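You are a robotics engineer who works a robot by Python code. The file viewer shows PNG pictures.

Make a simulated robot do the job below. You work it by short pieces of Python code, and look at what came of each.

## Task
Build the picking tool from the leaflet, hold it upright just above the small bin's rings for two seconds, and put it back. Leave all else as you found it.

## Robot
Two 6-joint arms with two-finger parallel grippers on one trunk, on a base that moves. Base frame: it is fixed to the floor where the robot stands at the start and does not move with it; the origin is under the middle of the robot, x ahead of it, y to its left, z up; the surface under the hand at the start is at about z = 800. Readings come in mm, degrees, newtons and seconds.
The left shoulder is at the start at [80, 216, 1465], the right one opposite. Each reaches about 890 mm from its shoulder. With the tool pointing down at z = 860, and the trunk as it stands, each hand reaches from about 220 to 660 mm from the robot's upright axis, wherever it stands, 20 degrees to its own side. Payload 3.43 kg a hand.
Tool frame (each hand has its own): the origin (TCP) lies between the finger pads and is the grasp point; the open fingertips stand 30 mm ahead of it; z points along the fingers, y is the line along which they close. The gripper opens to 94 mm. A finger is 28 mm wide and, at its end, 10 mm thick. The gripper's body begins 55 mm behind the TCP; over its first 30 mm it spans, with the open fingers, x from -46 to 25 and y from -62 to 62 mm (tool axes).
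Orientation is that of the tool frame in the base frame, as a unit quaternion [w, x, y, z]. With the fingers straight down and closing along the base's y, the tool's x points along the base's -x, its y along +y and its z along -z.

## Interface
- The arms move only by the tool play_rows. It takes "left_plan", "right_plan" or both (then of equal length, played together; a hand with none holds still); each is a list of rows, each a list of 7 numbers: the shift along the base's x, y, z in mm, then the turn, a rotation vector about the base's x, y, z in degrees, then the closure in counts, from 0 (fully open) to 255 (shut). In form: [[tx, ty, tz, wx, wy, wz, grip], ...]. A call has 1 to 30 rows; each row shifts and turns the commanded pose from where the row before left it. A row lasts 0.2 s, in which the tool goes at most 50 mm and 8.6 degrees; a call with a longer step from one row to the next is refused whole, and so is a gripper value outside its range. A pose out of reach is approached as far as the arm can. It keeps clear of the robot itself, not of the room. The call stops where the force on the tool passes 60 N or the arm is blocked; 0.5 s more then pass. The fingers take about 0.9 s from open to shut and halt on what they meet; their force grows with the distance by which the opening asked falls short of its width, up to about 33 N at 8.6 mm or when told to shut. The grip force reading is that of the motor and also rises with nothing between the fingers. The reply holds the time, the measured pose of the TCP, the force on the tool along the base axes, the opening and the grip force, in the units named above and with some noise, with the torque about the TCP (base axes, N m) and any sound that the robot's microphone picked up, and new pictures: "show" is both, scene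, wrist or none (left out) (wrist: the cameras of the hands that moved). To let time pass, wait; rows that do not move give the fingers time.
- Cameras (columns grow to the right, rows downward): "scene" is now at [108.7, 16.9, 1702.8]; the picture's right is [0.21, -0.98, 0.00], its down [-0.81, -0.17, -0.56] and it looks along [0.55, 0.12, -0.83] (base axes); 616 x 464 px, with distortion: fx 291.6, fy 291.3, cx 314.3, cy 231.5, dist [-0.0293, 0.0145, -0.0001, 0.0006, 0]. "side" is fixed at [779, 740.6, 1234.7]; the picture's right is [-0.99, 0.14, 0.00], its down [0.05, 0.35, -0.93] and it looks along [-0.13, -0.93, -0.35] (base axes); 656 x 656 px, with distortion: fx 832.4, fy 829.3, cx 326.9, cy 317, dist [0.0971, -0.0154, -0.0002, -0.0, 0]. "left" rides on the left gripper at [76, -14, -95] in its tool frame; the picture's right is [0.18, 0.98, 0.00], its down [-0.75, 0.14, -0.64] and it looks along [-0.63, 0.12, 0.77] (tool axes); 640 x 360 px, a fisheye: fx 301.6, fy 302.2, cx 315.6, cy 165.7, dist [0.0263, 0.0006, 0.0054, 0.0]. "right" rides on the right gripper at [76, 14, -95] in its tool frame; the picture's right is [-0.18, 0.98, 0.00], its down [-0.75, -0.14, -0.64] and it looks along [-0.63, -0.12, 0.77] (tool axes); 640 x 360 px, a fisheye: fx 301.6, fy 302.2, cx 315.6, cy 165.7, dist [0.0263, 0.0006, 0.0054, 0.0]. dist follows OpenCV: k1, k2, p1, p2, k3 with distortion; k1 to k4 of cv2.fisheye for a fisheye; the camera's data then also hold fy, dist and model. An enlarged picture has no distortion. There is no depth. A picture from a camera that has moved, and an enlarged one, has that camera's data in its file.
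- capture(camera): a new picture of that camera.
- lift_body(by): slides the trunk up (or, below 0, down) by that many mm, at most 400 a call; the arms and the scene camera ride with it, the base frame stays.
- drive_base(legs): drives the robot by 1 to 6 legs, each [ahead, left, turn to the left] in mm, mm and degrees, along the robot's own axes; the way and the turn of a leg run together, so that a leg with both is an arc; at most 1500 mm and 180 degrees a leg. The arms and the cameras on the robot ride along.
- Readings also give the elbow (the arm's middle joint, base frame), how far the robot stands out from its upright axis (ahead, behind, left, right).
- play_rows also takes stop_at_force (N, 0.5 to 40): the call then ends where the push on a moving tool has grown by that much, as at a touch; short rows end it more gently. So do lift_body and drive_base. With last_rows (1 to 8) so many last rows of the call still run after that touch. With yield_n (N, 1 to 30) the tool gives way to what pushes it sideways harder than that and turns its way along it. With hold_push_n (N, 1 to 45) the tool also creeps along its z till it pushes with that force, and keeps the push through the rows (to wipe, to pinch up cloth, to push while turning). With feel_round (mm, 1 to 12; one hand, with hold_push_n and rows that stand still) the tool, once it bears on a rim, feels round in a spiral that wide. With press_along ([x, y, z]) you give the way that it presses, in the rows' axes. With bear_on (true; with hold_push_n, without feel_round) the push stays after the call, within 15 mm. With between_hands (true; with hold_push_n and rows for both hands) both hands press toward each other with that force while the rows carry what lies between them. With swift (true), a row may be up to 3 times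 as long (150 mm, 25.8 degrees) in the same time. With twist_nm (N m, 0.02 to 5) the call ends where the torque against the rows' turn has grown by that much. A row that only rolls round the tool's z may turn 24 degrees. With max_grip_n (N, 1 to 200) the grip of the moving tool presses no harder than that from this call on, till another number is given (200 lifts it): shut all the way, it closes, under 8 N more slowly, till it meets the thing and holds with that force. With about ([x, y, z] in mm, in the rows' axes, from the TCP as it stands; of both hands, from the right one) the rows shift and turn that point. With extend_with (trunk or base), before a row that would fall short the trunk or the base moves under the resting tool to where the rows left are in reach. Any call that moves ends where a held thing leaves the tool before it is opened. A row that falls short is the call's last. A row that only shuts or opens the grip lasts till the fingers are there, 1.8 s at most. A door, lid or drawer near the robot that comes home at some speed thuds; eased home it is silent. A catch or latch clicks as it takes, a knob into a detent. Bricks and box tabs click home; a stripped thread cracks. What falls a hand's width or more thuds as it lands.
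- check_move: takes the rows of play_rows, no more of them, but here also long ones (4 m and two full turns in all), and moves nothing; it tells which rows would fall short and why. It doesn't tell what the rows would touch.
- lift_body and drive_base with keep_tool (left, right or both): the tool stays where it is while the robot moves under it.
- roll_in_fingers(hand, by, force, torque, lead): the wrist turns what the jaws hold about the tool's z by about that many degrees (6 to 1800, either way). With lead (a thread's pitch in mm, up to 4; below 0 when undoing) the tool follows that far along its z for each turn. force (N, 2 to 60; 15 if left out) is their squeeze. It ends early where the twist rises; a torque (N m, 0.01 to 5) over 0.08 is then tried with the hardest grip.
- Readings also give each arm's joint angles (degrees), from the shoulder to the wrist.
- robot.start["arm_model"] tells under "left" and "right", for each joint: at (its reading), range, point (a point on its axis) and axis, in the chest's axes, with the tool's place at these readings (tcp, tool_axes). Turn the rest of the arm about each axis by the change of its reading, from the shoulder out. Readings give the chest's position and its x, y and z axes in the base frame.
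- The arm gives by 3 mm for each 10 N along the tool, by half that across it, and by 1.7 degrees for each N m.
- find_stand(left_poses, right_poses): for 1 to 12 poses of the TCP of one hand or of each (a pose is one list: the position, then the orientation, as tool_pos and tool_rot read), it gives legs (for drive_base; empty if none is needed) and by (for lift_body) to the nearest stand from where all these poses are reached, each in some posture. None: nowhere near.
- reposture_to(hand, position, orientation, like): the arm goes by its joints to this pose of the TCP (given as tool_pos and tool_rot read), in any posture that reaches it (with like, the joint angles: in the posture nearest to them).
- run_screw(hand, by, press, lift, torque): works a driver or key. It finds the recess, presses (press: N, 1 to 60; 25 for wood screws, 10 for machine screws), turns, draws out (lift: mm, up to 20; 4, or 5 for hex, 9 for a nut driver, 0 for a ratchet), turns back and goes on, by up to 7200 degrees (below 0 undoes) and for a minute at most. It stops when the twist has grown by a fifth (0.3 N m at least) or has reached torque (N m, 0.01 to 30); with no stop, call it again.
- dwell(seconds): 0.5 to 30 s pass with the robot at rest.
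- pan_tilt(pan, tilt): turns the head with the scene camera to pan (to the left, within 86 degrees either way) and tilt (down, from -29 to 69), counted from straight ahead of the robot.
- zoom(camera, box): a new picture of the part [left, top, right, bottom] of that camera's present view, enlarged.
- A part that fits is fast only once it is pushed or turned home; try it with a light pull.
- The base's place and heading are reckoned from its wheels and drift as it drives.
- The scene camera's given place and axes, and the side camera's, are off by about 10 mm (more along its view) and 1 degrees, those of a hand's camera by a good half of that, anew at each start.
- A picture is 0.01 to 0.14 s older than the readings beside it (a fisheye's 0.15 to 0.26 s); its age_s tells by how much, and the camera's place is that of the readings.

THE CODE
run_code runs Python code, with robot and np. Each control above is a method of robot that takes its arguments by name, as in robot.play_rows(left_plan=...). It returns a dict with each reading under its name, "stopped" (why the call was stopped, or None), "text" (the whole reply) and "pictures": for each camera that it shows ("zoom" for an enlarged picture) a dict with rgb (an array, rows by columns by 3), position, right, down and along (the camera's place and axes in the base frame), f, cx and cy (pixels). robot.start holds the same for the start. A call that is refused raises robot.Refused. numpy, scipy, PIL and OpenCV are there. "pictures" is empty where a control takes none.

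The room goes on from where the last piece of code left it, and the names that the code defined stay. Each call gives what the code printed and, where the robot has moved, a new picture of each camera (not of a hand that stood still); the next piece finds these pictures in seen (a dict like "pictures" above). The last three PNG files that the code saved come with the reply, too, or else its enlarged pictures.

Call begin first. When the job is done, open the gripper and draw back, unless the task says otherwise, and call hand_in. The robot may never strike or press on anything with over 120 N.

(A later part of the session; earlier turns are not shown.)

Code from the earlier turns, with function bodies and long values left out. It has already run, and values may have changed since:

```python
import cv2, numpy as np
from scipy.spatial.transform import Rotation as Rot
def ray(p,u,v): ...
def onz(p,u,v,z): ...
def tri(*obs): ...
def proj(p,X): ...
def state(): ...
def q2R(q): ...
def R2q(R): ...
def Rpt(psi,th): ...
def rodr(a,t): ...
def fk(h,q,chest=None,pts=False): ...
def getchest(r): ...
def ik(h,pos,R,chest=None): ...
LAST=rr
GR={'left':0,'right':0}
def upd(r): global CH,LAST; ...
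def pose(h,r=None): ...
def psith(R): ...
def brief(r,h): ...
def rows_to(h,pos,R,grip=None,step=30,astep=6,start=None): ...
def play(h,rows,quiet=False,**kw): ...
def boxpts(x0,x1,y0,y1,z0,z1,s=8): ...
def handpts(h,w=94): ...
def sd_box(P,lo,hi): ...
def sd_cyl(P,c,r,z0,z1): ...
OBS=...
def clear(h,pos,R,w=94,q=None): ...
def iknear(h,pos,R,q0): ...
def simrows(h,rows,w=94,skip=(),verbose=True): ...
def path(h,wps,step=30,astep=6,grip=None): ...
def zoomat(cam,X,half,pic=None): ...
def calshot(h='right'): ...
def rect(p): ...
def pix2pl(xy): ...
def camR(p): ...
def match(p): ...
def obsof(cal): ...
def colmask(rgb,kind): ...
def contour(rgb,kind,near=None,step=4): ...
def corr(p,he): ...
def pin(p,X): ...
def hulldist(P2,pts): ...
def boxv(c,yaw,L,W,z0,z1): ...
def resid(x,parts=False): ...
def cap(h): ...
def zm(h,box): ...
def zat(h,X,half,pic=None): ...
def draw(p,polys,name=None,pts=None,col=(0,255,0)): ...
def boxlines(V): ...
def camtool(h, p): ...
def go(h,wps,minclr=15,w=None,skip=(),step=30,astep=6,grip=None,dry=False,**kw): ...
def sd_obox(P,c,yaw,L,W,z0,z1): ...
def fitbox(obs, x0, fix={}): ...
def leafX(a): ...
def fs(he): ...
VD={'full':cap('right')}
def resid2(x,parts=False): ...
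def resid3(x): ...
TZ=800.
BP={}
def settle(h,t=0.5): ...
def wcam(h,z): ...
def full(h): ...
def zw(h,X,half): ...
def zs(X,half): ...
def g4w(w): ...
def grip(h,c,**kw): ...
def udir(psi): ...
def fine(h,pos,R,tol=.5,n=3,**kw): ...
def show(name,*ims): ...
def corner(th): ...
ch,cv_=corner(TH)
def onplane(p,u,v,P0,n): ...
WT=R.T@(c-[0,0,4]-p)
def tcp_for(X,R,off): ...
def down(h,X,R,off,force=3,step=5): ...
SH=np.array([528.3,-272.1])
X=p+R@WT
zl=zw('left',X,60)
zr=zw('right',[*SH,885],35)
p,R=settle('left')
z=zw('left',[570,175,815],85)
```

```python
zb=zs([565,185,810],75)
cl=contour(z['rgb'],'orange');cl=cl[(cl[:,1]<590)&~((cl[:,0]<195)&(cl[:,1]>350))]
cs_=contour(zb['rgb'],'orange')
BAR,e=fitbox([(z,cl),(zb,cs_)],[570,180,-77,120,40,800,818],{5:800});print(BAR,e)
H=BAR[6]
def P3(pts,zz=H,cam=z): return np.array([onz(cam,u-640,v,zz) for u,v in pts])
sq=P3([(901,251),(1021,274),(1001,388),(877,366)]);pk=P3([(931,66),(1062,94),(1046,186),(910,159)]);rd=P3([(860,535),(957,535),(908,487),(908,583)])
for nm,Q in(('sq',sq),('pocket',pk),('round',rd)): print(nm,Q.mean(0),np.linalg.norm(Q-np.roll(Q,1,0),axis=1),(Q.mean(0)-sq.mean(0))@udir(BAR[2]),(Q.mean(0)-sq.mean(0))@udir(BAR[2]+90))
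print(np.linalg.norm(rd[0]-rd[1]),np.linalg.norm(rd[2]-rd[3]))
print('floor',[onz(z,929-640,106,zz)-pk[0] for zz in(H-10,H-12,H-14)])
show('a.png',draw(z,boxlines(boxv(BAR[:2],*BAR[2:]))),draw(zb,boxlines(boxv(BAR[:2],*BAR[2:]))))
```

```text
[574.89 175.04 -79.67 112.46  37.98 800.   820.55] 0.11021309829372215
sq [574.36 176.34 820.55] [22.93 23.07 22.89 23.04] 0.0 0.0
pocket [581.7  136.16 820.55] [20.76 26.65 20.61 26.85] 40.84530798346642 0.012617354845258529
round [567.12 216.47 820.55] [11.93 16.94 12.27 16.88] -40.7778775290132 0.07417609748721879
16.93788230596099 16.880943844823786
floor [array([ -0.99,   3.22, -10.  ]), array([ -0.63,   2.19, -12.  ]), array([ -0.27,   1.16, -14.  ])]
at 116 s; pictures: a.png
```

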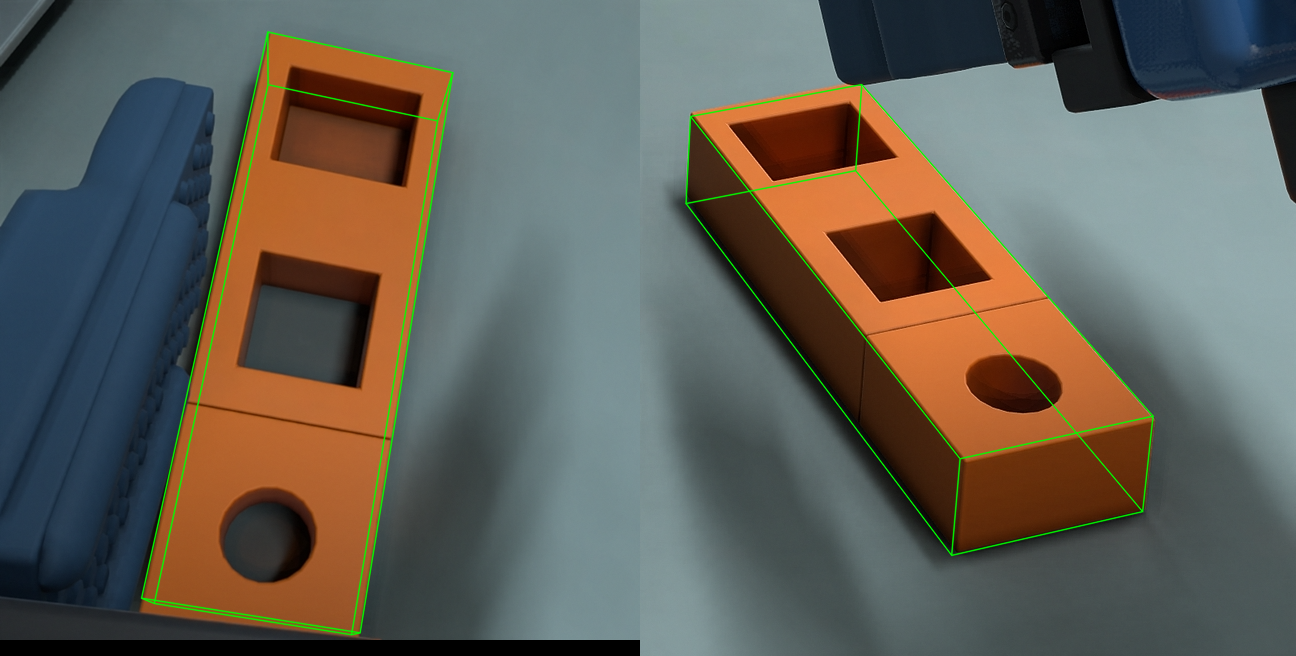

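```python
BC=sq.mean(0)[:2];psi=BAR[2];Rb=Rpt(psi,55)
PB=np.r_[BC,TZ+cv_+4]-udir(psi)*ch
r=go('left',[(PB+[0,0,35],Rb)],minclr=10)
p,R=settle('left');z=zw('left',[*BC,820],80)
Q=np.array([[*BC,820.3]]);show('b.png',draw(z,boxlines(boxv(BC,psi,114,38,800,820.3))+boxlines(boxv(BC,psi,23,23,800,820.3))))
r=play('left',rows_to('left',PB,Rb,start=(p,R),step=6),stop_at_force=4)
p,R=settle('left');print(p-PB,psith(R))
show('a.png',zw('left',[*BC,820],100))
```

```text
sim: margin 19 err 0.0 maxdq 7 endq [ 17  22   0  65  55 -94  83] [(('fing', 'bin'), 27), (('body', 'bin'), 33), (('fing', 'table'), 39), (('body', 'table'), 62)]
t=116.7 left pos [572.  192.2 868.9] psi,th,roll [-80.02  54.86   0.15] F [0.5, 0.5, -0.1] T [0.0, -0.04, -0.02] w 66.2 gf 0.0 q [17.1, 21.9, 0.0, 64.9, 54.6, -94.0, 83.5] stop: None
t=119.0 left pos [573.3 193.  832.5] psi,th,roll [-80.05  55.16  -0.3 ] F [-0.4, 0.4, -0.5] T [-0.02, 0.0, 0.0] w 66.2 gf 0.0 q [17.1, 23.8, 0.0, 55.3, 54.5, -89.2, 76.7] stop: None
[ 1.51  0.5  -0.5 ] [-79.91  54.96  -0.3 ]
at 120 s; pictures: scene, left, side, b.png, a.png
```

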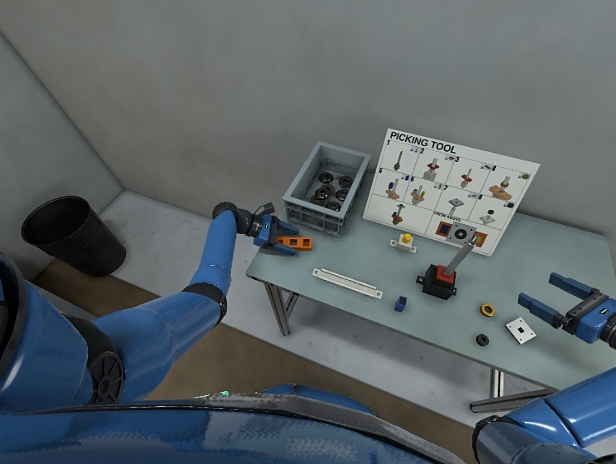

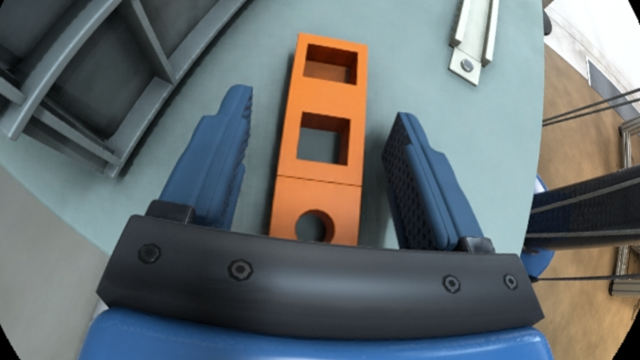

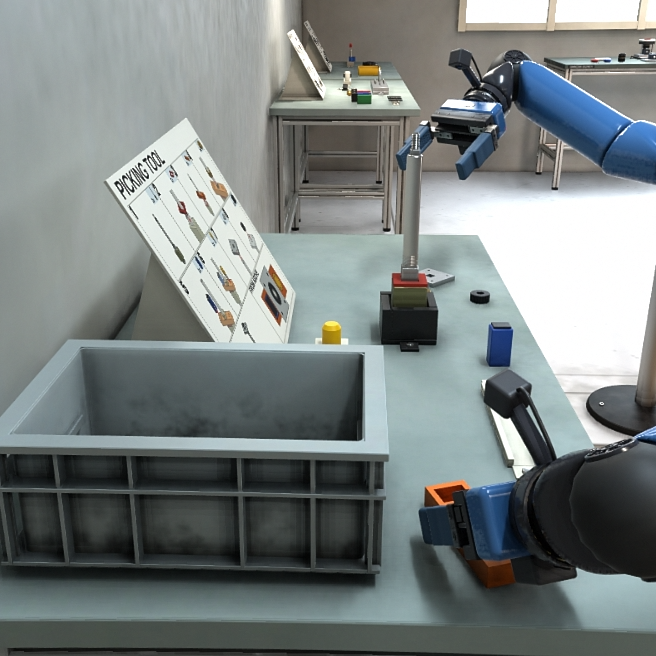

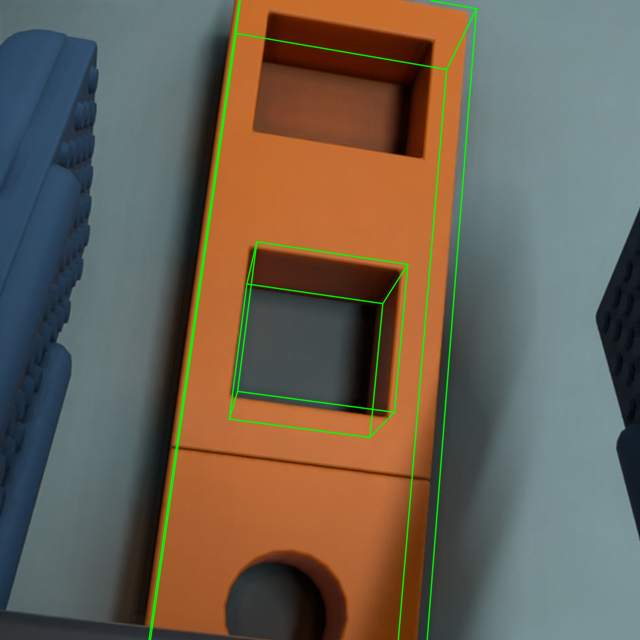

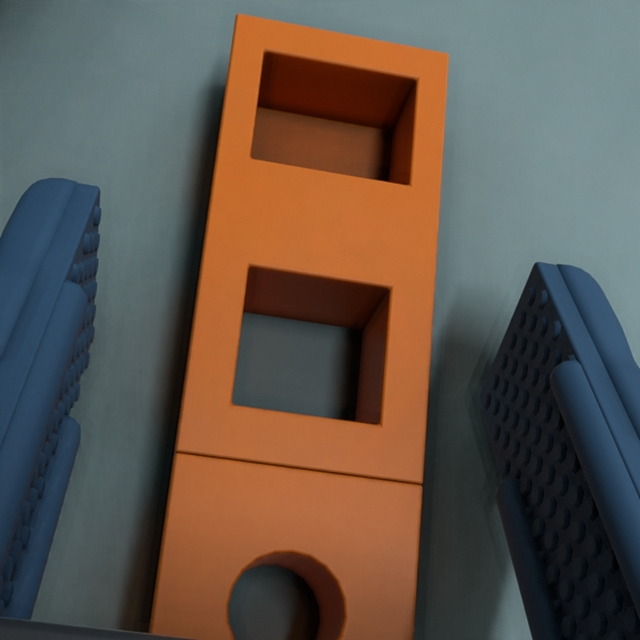

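```python
r=play('left',[[-1,-0.3,0,0,0,0,GR['left']]],quiet=True)
r=grip('left',255,max_grip_n=28)
p0,R0=settle('left');z0=zw('left',[*BC,820],100)
r=play('left',[[0,0,2,0,0,0,255]]*2+[[0,0,8,0,0,0,255]]*4)
p,R=settle('left');z=zw('left',p+R@(R0.T@(np.r_[BC,820]-p0)),100)
show('a.png',z0,z)
```

```text
t=121.8 left pos [571.8 193.2 831.9] psi,th,roll [-79.9   55.01  -0.23] F [-0.2, 0.3, 0.2] T [-0.07, 0.03, 0.0] w 37.8 gf 25.8 q [17.2, 23.6, 0.0, 55.5, 54.4, -89.3, 76.8] stop: None
t=123.8 left pos [570.7 191.8 870.2] psi,th,roll [-79.9   55.01  -0.23] F [-0.1, -0.2, -1.0] T [0.0, -0.04, 0.0] w 37.8 gf 25.8 q [17.1, 21.6, 0.0, 65.5, 54.6, -93.9, 83.3] stop: None
at 124 s; pictures: scene, left, side, a.png
```

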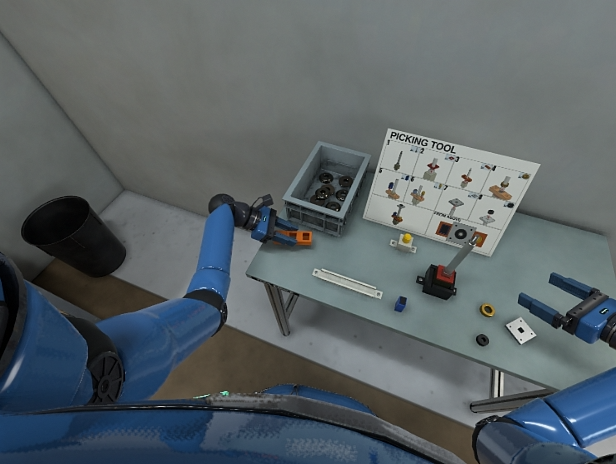

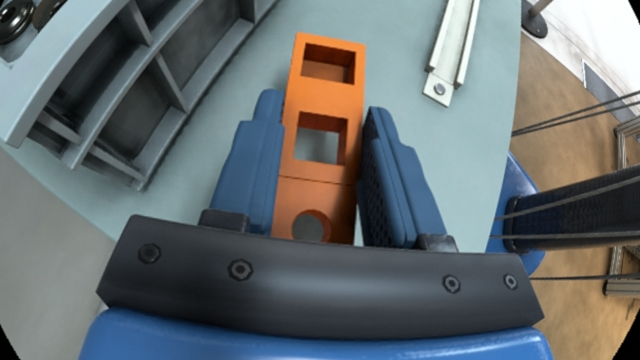

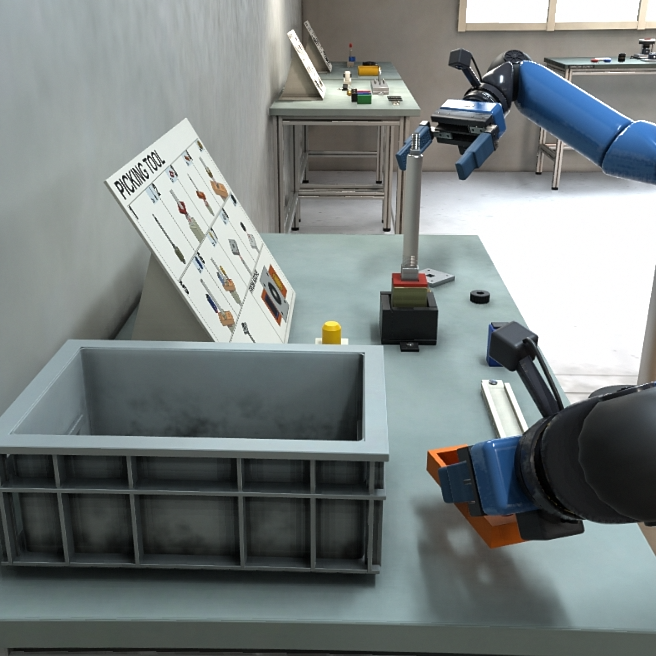

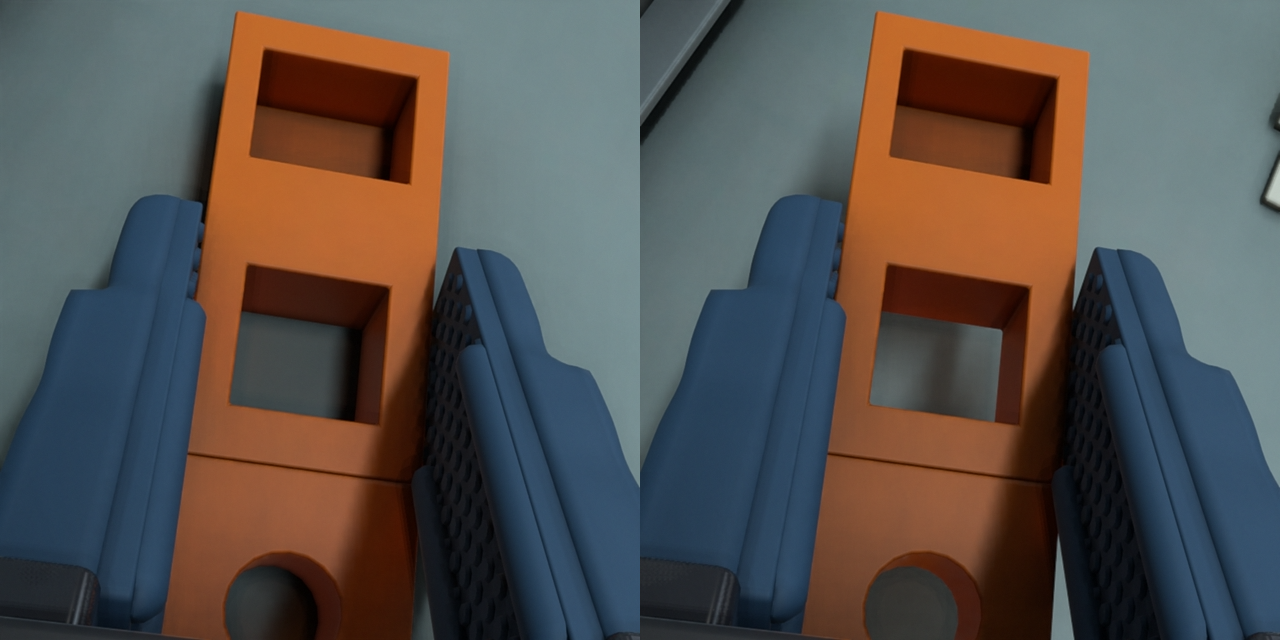

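```python
Q=np.array([onz(z0,u,v,820) for u,v in[(246,264),(391,287),(380,423),(229,405)]]);print(np.linalg.norm(Q-np.roll(Q,1,0),axis=1))
BT=R0.T@(Q.mean(0)-[0,0,20]-p0);print(BT)
e=np.array([onz(z0,u,v,820) for u,v in[(449,52),(412,482)]]);byaw=np.degrees(np.arctan2(*(e[0]-e[1])[1::-1]));print(byaw,psith(R0))
SYAW=-9.2
Rs_=Rot.from_euler('z',SYAW-90-byaw,degrees=True).as_matrix()@R0;print(psith(Rs_))
Pt=tcp_for([*SH,1088],Rs_,BT)
r=go('left',[([540,120,960],Rpt(-80,55)),([533,-120,Pt[2]+5],Rs_),(Pt,Rs_)],minclr=15,step=22,astep=4)
if r:
    p,R=settle('left');print(p+R@BT)
    z=zw('left',[*SH,1085],75);zt=zs([*SH,1075],50)
    show('a.png',draw(z,[np.array([[*SH,1088],[*SH,874]])],pts=[[*SH,1067.5],[*SH,1040],[*SH,896]]),zt)
```

```text
[23.07 23.27 22.58 23.07]
[-17.95   0.13  31.18]
-80.92459224977478 [-79.89  55.    -0.28]
[-98.17  55.    -0.28]
  sim: margin 13 err 0.0 maxdq 6 endq [-33  42   0  77  48 -88 127] [(('fing', 'shaft'), 28), (('body', 'bin'), 40), (('fing', 'bin'), 44), (('fing', 'table'), 56)]
t=130.2 left pos [ 533.2 -258.5 1120. ] psi,th,roll [-97.91  54.88   0.1 ] F [0.8, -0.4, 0.4] T [-0.04, 0.0, 0.02] w 37.8 gf 26.1 q [-32.8, 41.9, 0.0, 76.5, 47.9, -88.4, 127.1] stop: None
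[ 530.63 -274.25 1087.52]
at 131 s; pictures: scene, left, side, a.png
```

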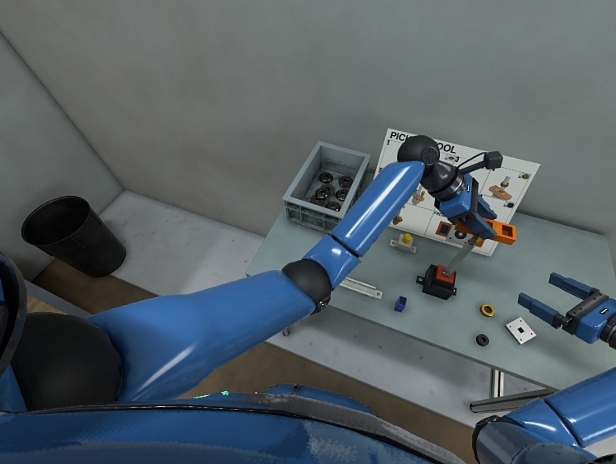

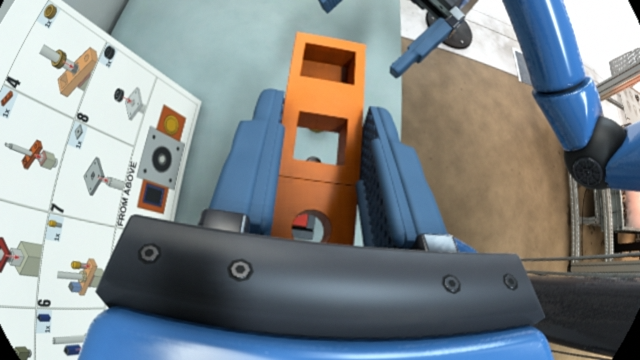

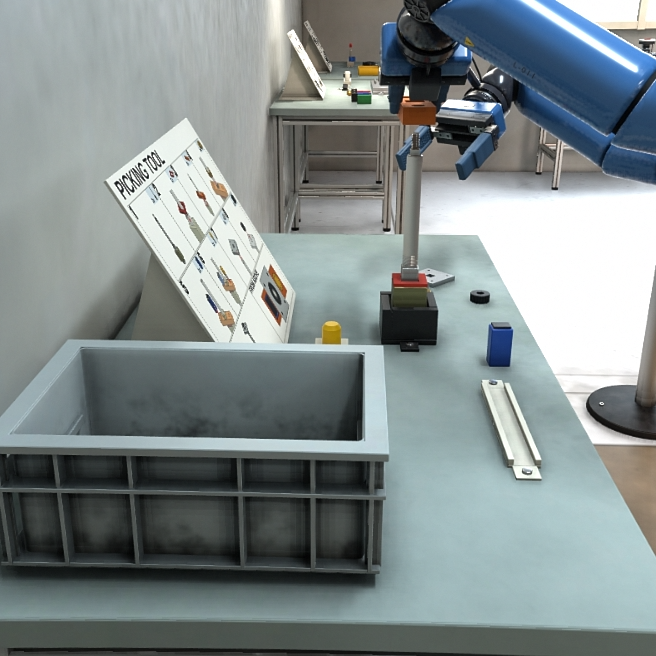

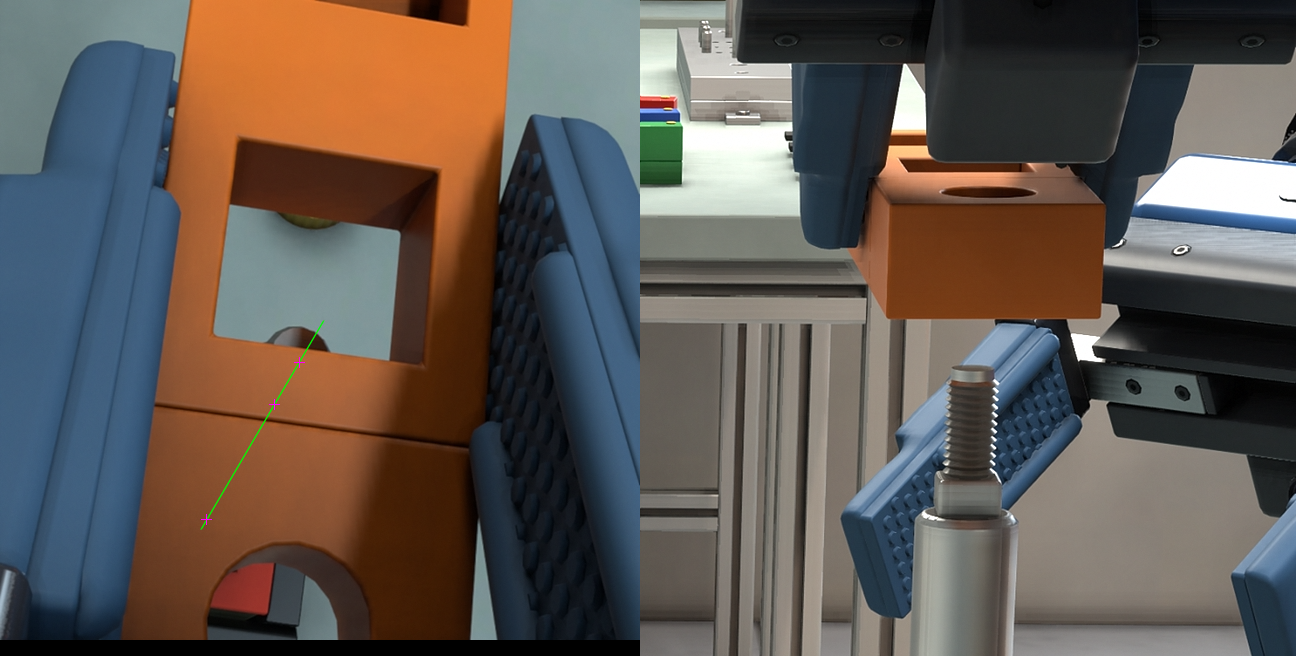

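```python
ang=lambda d:np.degrees(np.arctan2(d[1],d[0]))
print(ang(Q[0]-Q[3]),ang(Q[1]-Q[2]),ang(Q[0]-Q[1])-90,ang(Q[3]-Q[2])-90)
e=np.array([onz(z0,u,v,820) for u,v in[(236,12),(449,52),(205,230),(436,260),(189,452),(412,482)]])
print(ang(e[0]-e[1])-90,ang(e[0]-e[2]),ang(e[1]-e[3]),ang(e[4]-e[5])-90)
pk=np.array([onz(z0,u,v,820) for u,v in[(264,49),(418,77),(411,183),(250,156)]]);print(ang(pk.mean(0)-Q.mean(0)),np.linalg.norm(pk.mean(0)-Q.mean(0)),np.linalg.norm(pk-np.roll(pk,1,0),axis=1))
Rs_=Rot.from_euler('z',-99.1-psith(R0)[0],degrees=True).as_matrix()@R0
def slide(h,X,R,off,force=3,step=5,gain=0.6):
    p,Rm=settle(h);cur=p+Rm@off;X=np.array(X,float)
    d=X-cur;d[:2]*=gain
    w=np.degrees(Rot.from_matrix(R@Rm.T).as_rotvec())*gain
    n=int(max(1,np.ceil(np.linalg.norm(d)/step)))
    r=play(h,[[*map(float,d/n),*map(float,w/n),GR[h]]]*n,stop_at_force=force,about=[float(a) for a in Rm@off],quiet=True)
    p,Rm=settle(h);print('  part at',p+Rm@off,psith(Rm),'F',LAST[h+'_wrist_force'],'T',LAST[h+'_ft_torque'],'w',LAST[h+'_grip_width'])
    return r
slide('left',[*SH,1075],Rs_,BT,gain=1)
slide('left',[*SH,1044],Rs_,BT)
z=zw('left',[*SH,1060],65);zt=zs([*SH,1045],45)
show('a.png',draw(z,[],pts=[[*SH,1067.5],[*SH,1040]]),zt)
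```

```text
-79.44907259083575 -79.96847362295513 -79.83908100645917 -78.62783730995226
-79.5949920309543 -79.7657266542301 -79.76304754990959 -79.93144925174002
-80.03492443261186 40.67403111166119 [20.51 26.69 20.52 26.83]
  part at [ 528.41 -270.71 1074.51] [-98.93  55.07  -0.54] F [-0.1, 0.0, 0.0] T [0.02, -0.02, -0.03] w 37.8
  part at [ 527.66 -270.09 1044.87] [-98.86  55.09  -0.52] F [0.0, 0.4, 0.3] T [0.0, -0.01, 0.0] w 37.8
at 136 s; pictures: scene, left, side, a.png
```

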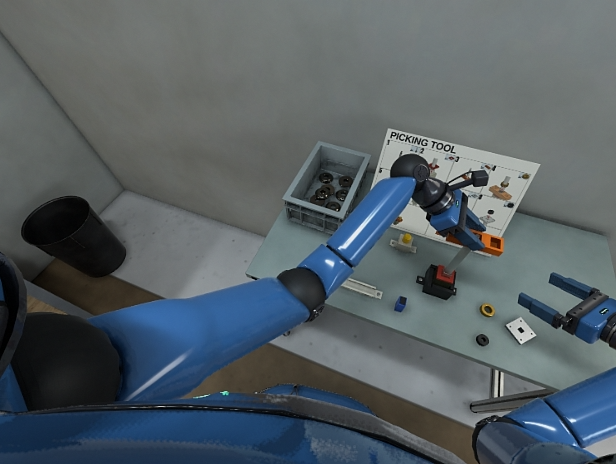

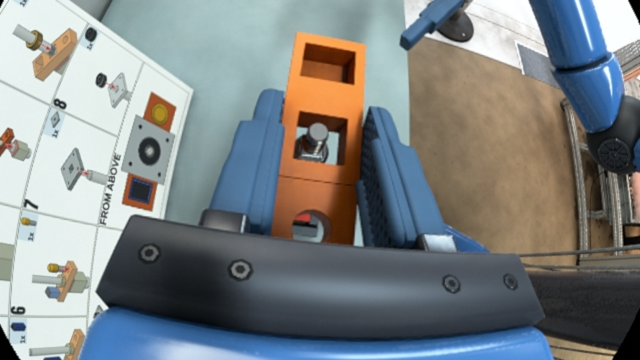

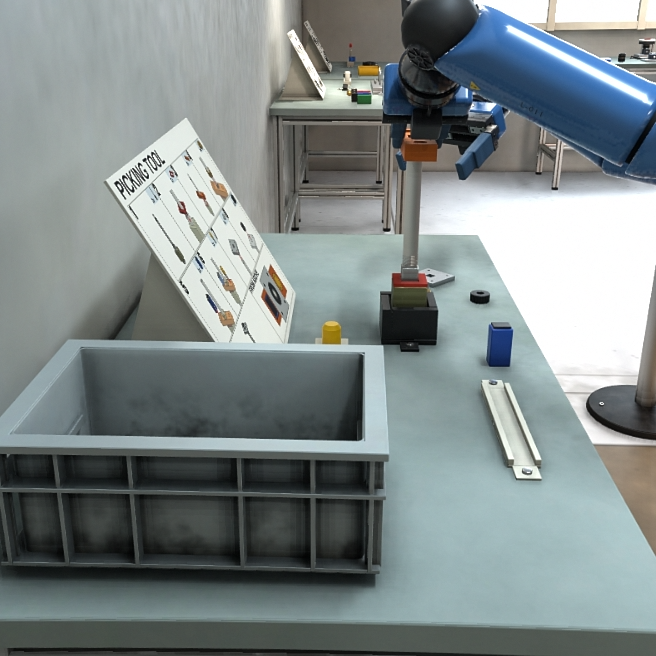

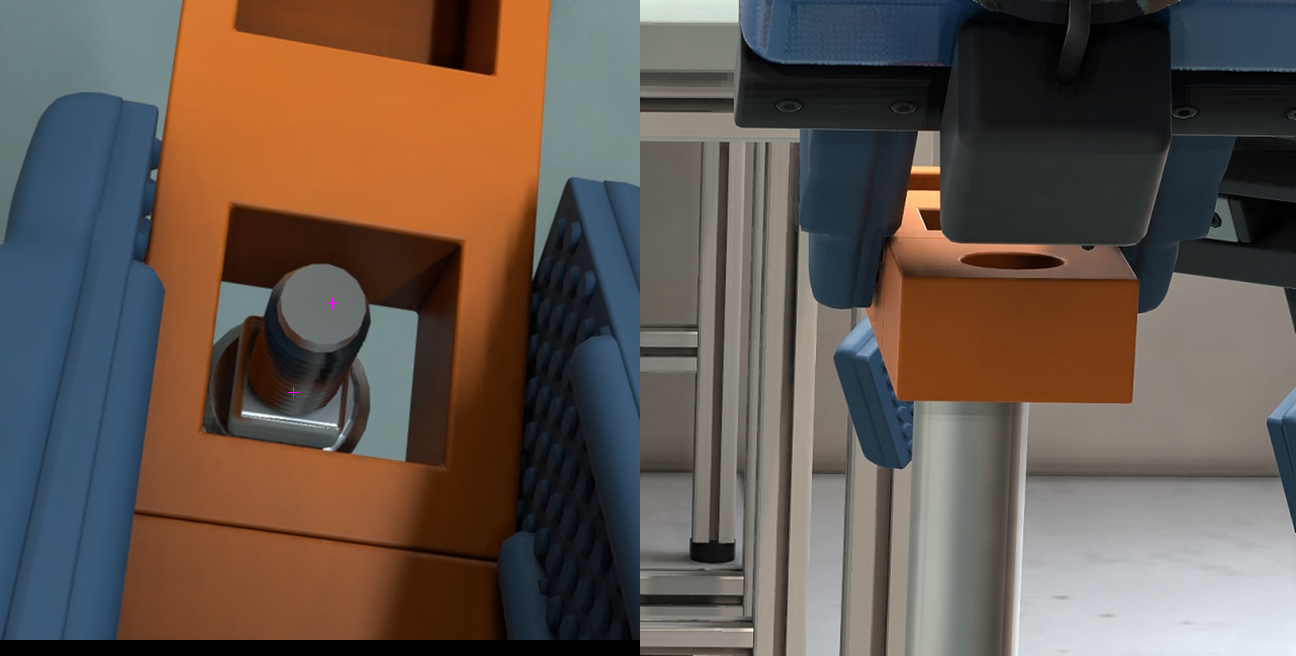

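```python
p,R=BP['left'][:2];t=onz(z,323,303,1067.5);X=p+R@BT;d=t-X;print(t,X,d)
r=play('left',[[float(d[0]),float(d[1]),0,0,0,0,255],[0,0,-1,0,0,0,255]],quiet=True)
p,R=settle('left');print(p+R@BT)
r=play('left',[[0,0,-3,0,0,0,255]]*6,stop_at_force=3)
if not r['stopped']:
    for zz in (985,945,916):
        r=slide('left',[*SH,zz],Rs_,BT,gain=.4)
        if r['stopped']: break
p,R=settle('left');X=p+R@BT
settle('right')
show('a.png',zw('left',X+[0,0,20],70),zw('right',X-[0,0,0],45))
```

```text
[ 529.18 -272.1  1067.5 ] [ 527.66 -270.09 1044.87] [ 1.53 -2.01 22.63]
[ 528.99 -272.64 1043.04]
t=139.0 left pos [ 531.4 -255.7 1056.2] psi,th,roll [-98.92  55.06  -0.44] F [-0.5, -0.2, -0.7] T [0.01, 0.03, 0.06] w 37.8 gf 26.2 q [-32.7, 38.5, 0.0, 71.0, 49.0, -82.8, 119.3] stop: None
  part at [ 528.72 -272.76  984.68] [-99.28  54.78  -0.27] F [0.5, 0.4, -1.2] T [0.01, 0.03, 0.0] w 37.8
  part at [ 528.04 -270.99  944.46] [-99.26  54.76  -0.3 ] F [0.2, 0.7, 0.0] T [0.01, -0.01, 0.02] w 37.8
  part at [ 528.22 -272.64  916.94] [-99.25  54.8   -0.26] F [0.9, -0.1, -1.0] T [0.03, 0.01, -0.02] w 37.8
at 149 s; pictures: scene, left, side, a.png
```

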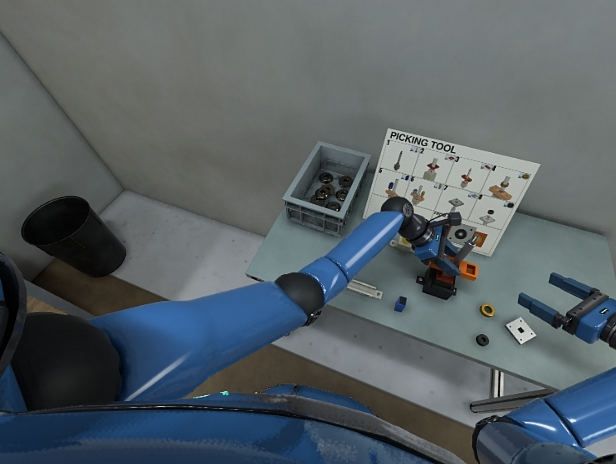

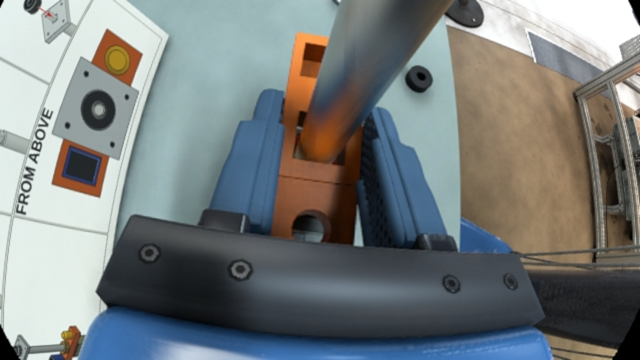

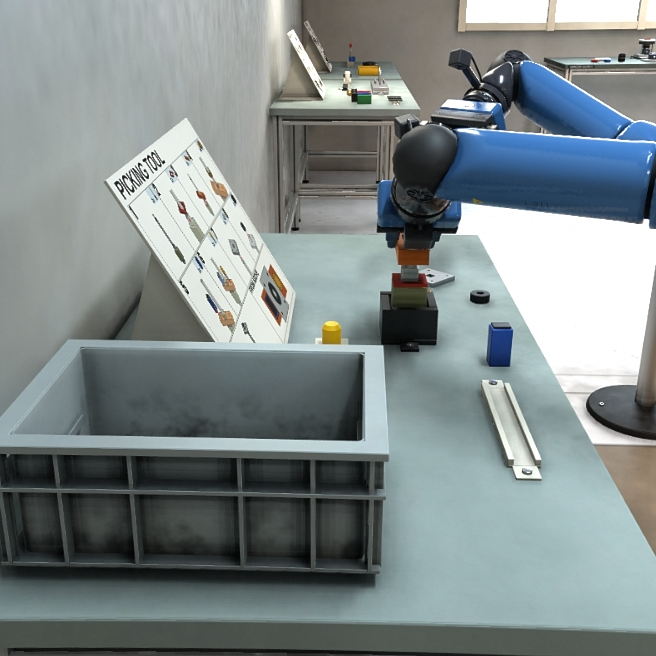

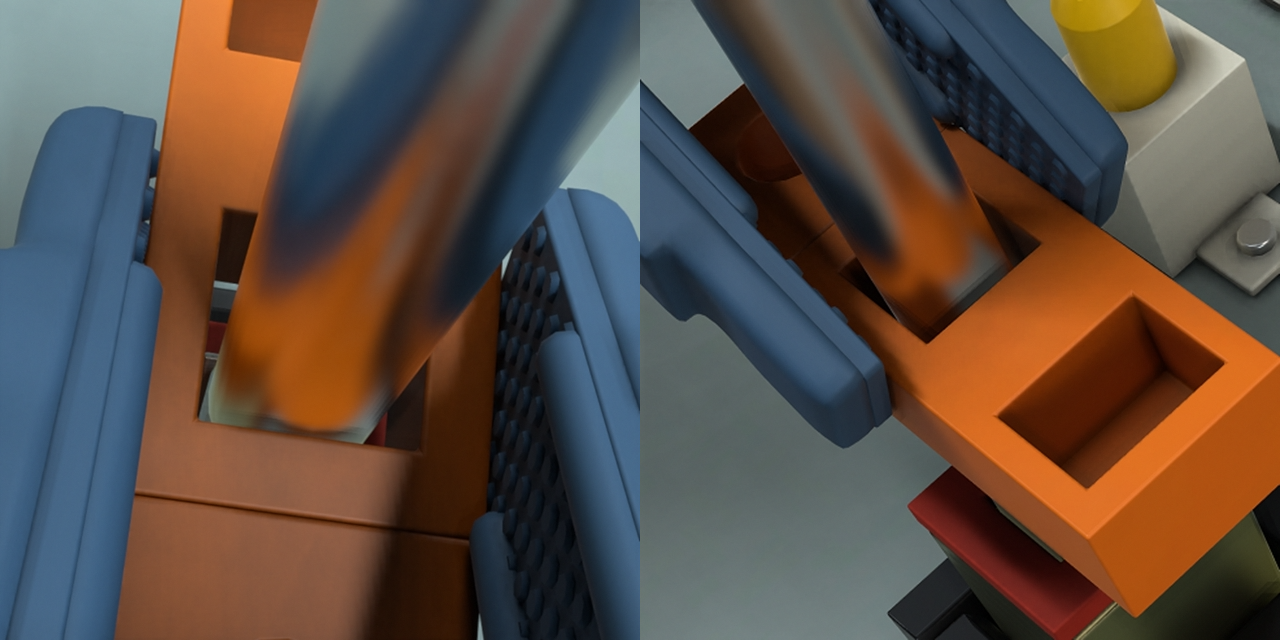

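```python
r=slide('left',[*SH,900],Rs_,BT,gain=.4,step=3)
r=play('left',[[0,0,-1,0,0,0,255]]*10,stop_at_force=4)
p,R=settle('left');X=p+R@BT;print(X,LAST['left_wrist_force'],LAST['left_ft_torque'])
settle('right')
show('a.png',zw('left',X+[0,0,20],70),zw('right',X-[0,0,0],45))
```

```text
part at [ 528.46 -272.51  900.33] [-99.31  54.8   -0.37] F [0.0, -1.6, -1.1] T [0.0, -0.01, -0.02] w 37.8
t=153.9 left pos [ 531.4 -256.5  924.2] psi,th,roll [-99.29  54.75  -0.24] F [-1.2, 1.7, -1.1] T [0.04, -0.01, 0.03] w 37.8 gf 25.9 q [-32.7, 38.5, 0.0, 46.8, 53.8, -68.1, 99.9] stop: None
[ 528.63 -272.55  890.38] [-1.2, 0.9, -0.8] [0.04, 0.01, -0.03]
at 155 s; pictures: scene, left, side, a.png
```

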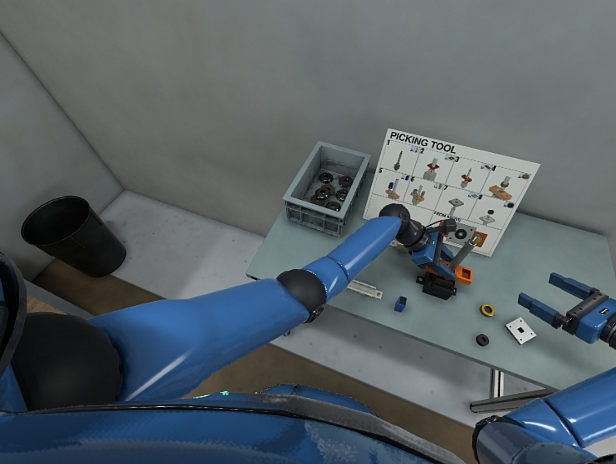

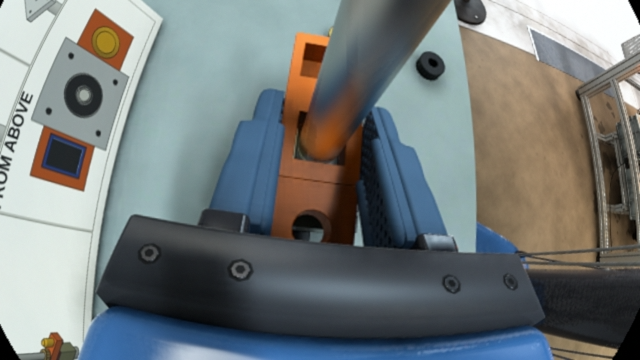

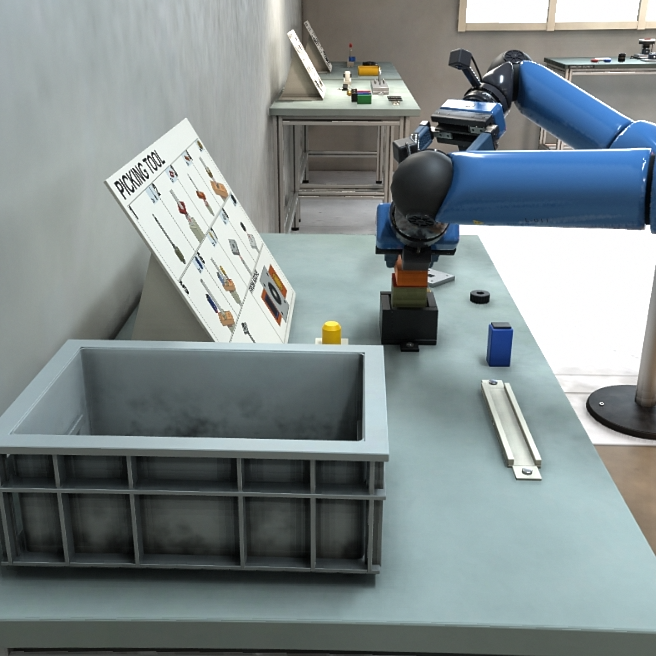

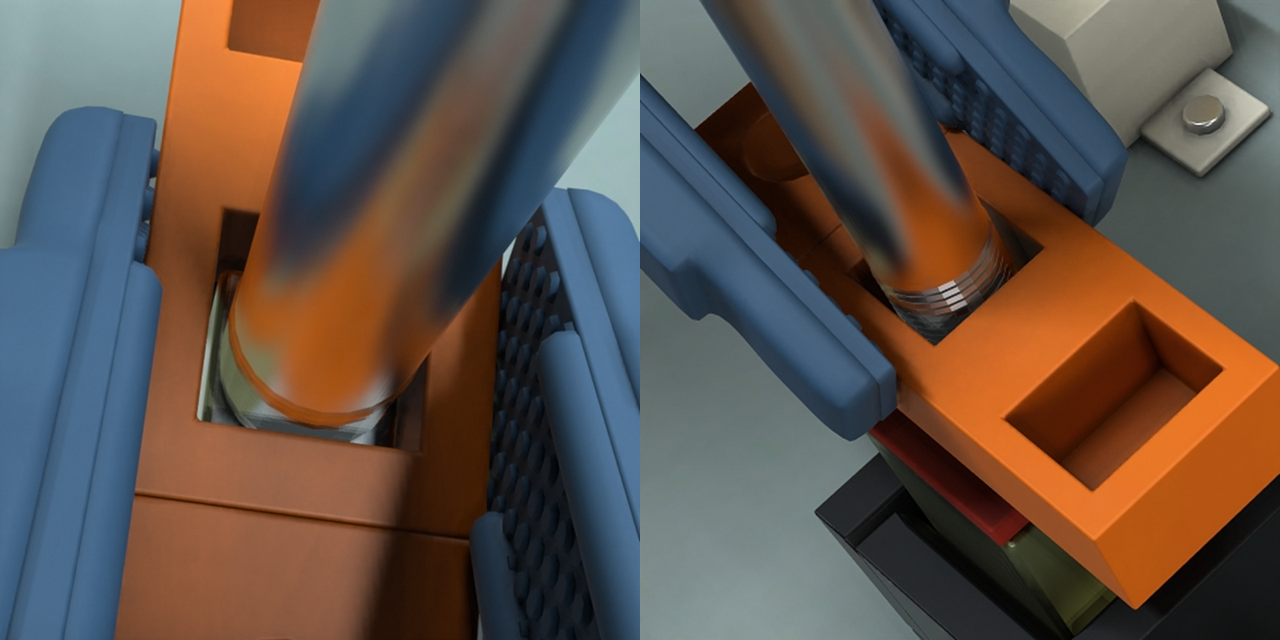

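```python
r=play('left',[[-0.2,0.2,-1,0,0,0,255]]+[[0,0,-1,0,0,0,255]]*16,stop_at_force=6)
p,R=settle('left');X=p+R@BT;print(X,LAST['left_wrist_force'],LAST['left_ft_torque'])
settle('right')
show('a.png',zw('right',X-[0,0,0],45),zs(X,40))
```

```text
t=158.3 left pos [ 531.8 -255.2  912.7] psi,th,roll [-99.32  54.97  -0.19] F [-0.4, 0.2, 0.4] T [0.01, 0.02, 0.02] w 37.8 gf 26.0 q [-32.6, 39.0, 0.0, 44.2, 54.8, -66.9, 97.8] stop: stopped in row 15 (left hand): the force on the tool changed by as much as was asked; the commanded pose now lies on the row's line, as far along as the tool got
   > stopped in row 15 (left hand): the force on the tool changed by as much as was asked; the commanded pose now lies on the row's line, as far along as the tool got
[ 528.65 -271.22  880.09] [-0.6, -0.4, 1.3] [0.02, 0.03, 0.02]
at 159 s; pictures: scene, left, side, a.png
```

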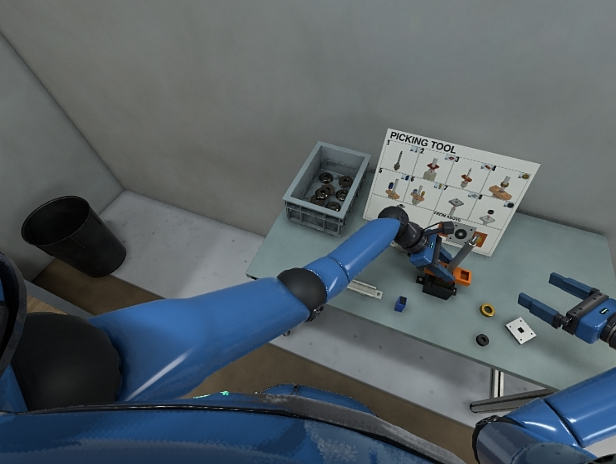

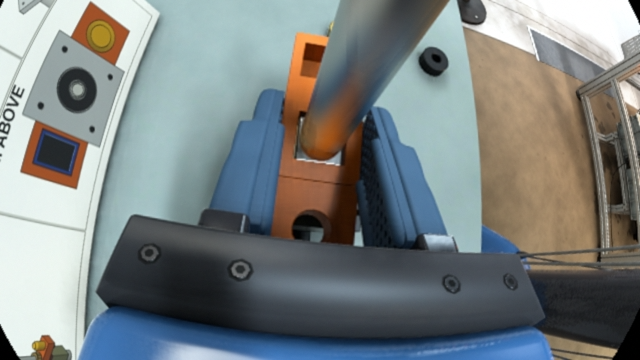

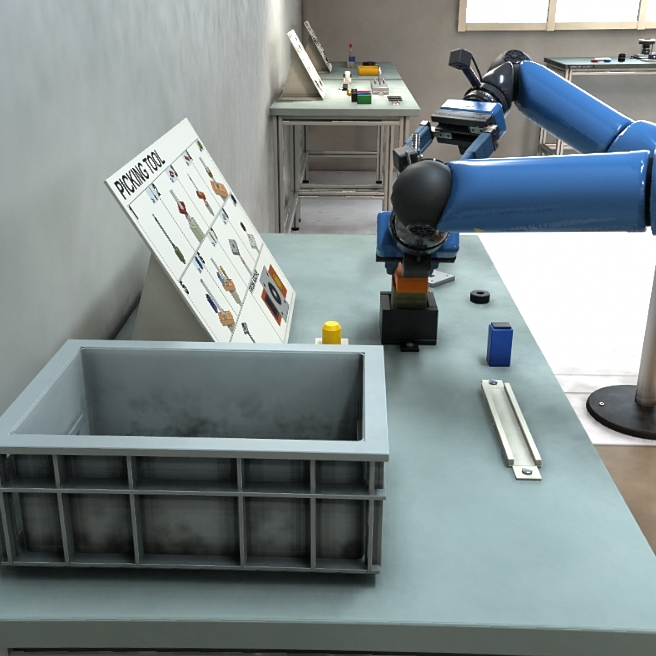

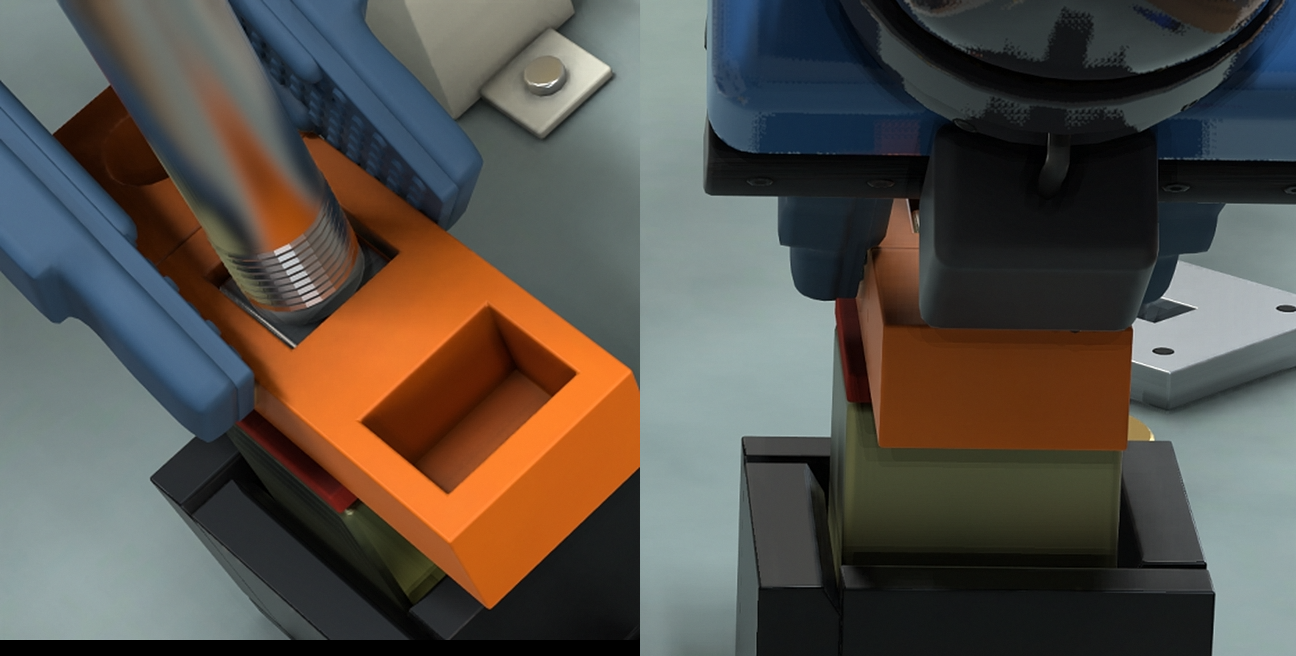

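```python
r=grip('left',g4w(66))
p,R=pose('left')
r=play('left',rows_to('left',p-udir(-99.2)*50+[0,0,40],R,step=12))
OBS['bar']=lambda P:sd_obox(P,SH,SYAW+90,114,38,879,900)
r=go('left',[([545,-130,975],Rpt(-90,72))],minclr=20)
settle('left');settle('right')
zl=zw('left',[*SH,895],60);zr=zw('right',[*SH,895],55)
N0=onz(VD['nut'],314,308,814);print(N0)
zn=zw('right',N0,30)
show('a.png',zl,zr,zn)
```

```text
t=160.3 left pos [ 532.  -255.4  912.3] psi,th,roll [-99.39  55.    -0.23] F [-0.4, 0.1, 0.7] T [0.0, 0.01, -0.03] w 65.5 gf 0.0 q [-32.6, 39.0, 0.0, 44.1, 54.8, -66.9, 97.7] stop: None
t=161.9 left pos [ 537.9 -206.3  950.6] psi,th,roll [-99.25  55.01  -0.15] F [-0.3, 0.5, 0.2] T [-0.01, 0.02, 0.03] w 65.5 gf 0.1 q [-28.0, 33.1, 0.0, 61.4, 52.6, -77.4, 104.6] stop: None
  sim: margin 38 err 0.0 maxdq 4 endq [-18  22   0  74  70 -75 102] [(('fing', 'bar'), 34), (('fing', 'shaft'), 51), (('back', 'bin'), 61), (('fing', 'stand'), 68)]
t=163.3 left pos [ 547.5 -131.5  979.5] psi,th,roll [-89.82  71.99   0.03] F [0.3, 0.2, 0.4] T [0.0, 0.02, -0.01] w 65.5 gf 0.1 q [-18.0, 22.2, 0.0, 74.5, 69.2, -75.0, 102.3] stop: None
[ 477.86 -411.46  814.  ]
at 164 s; pictures: scene, left, side, a.png
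```

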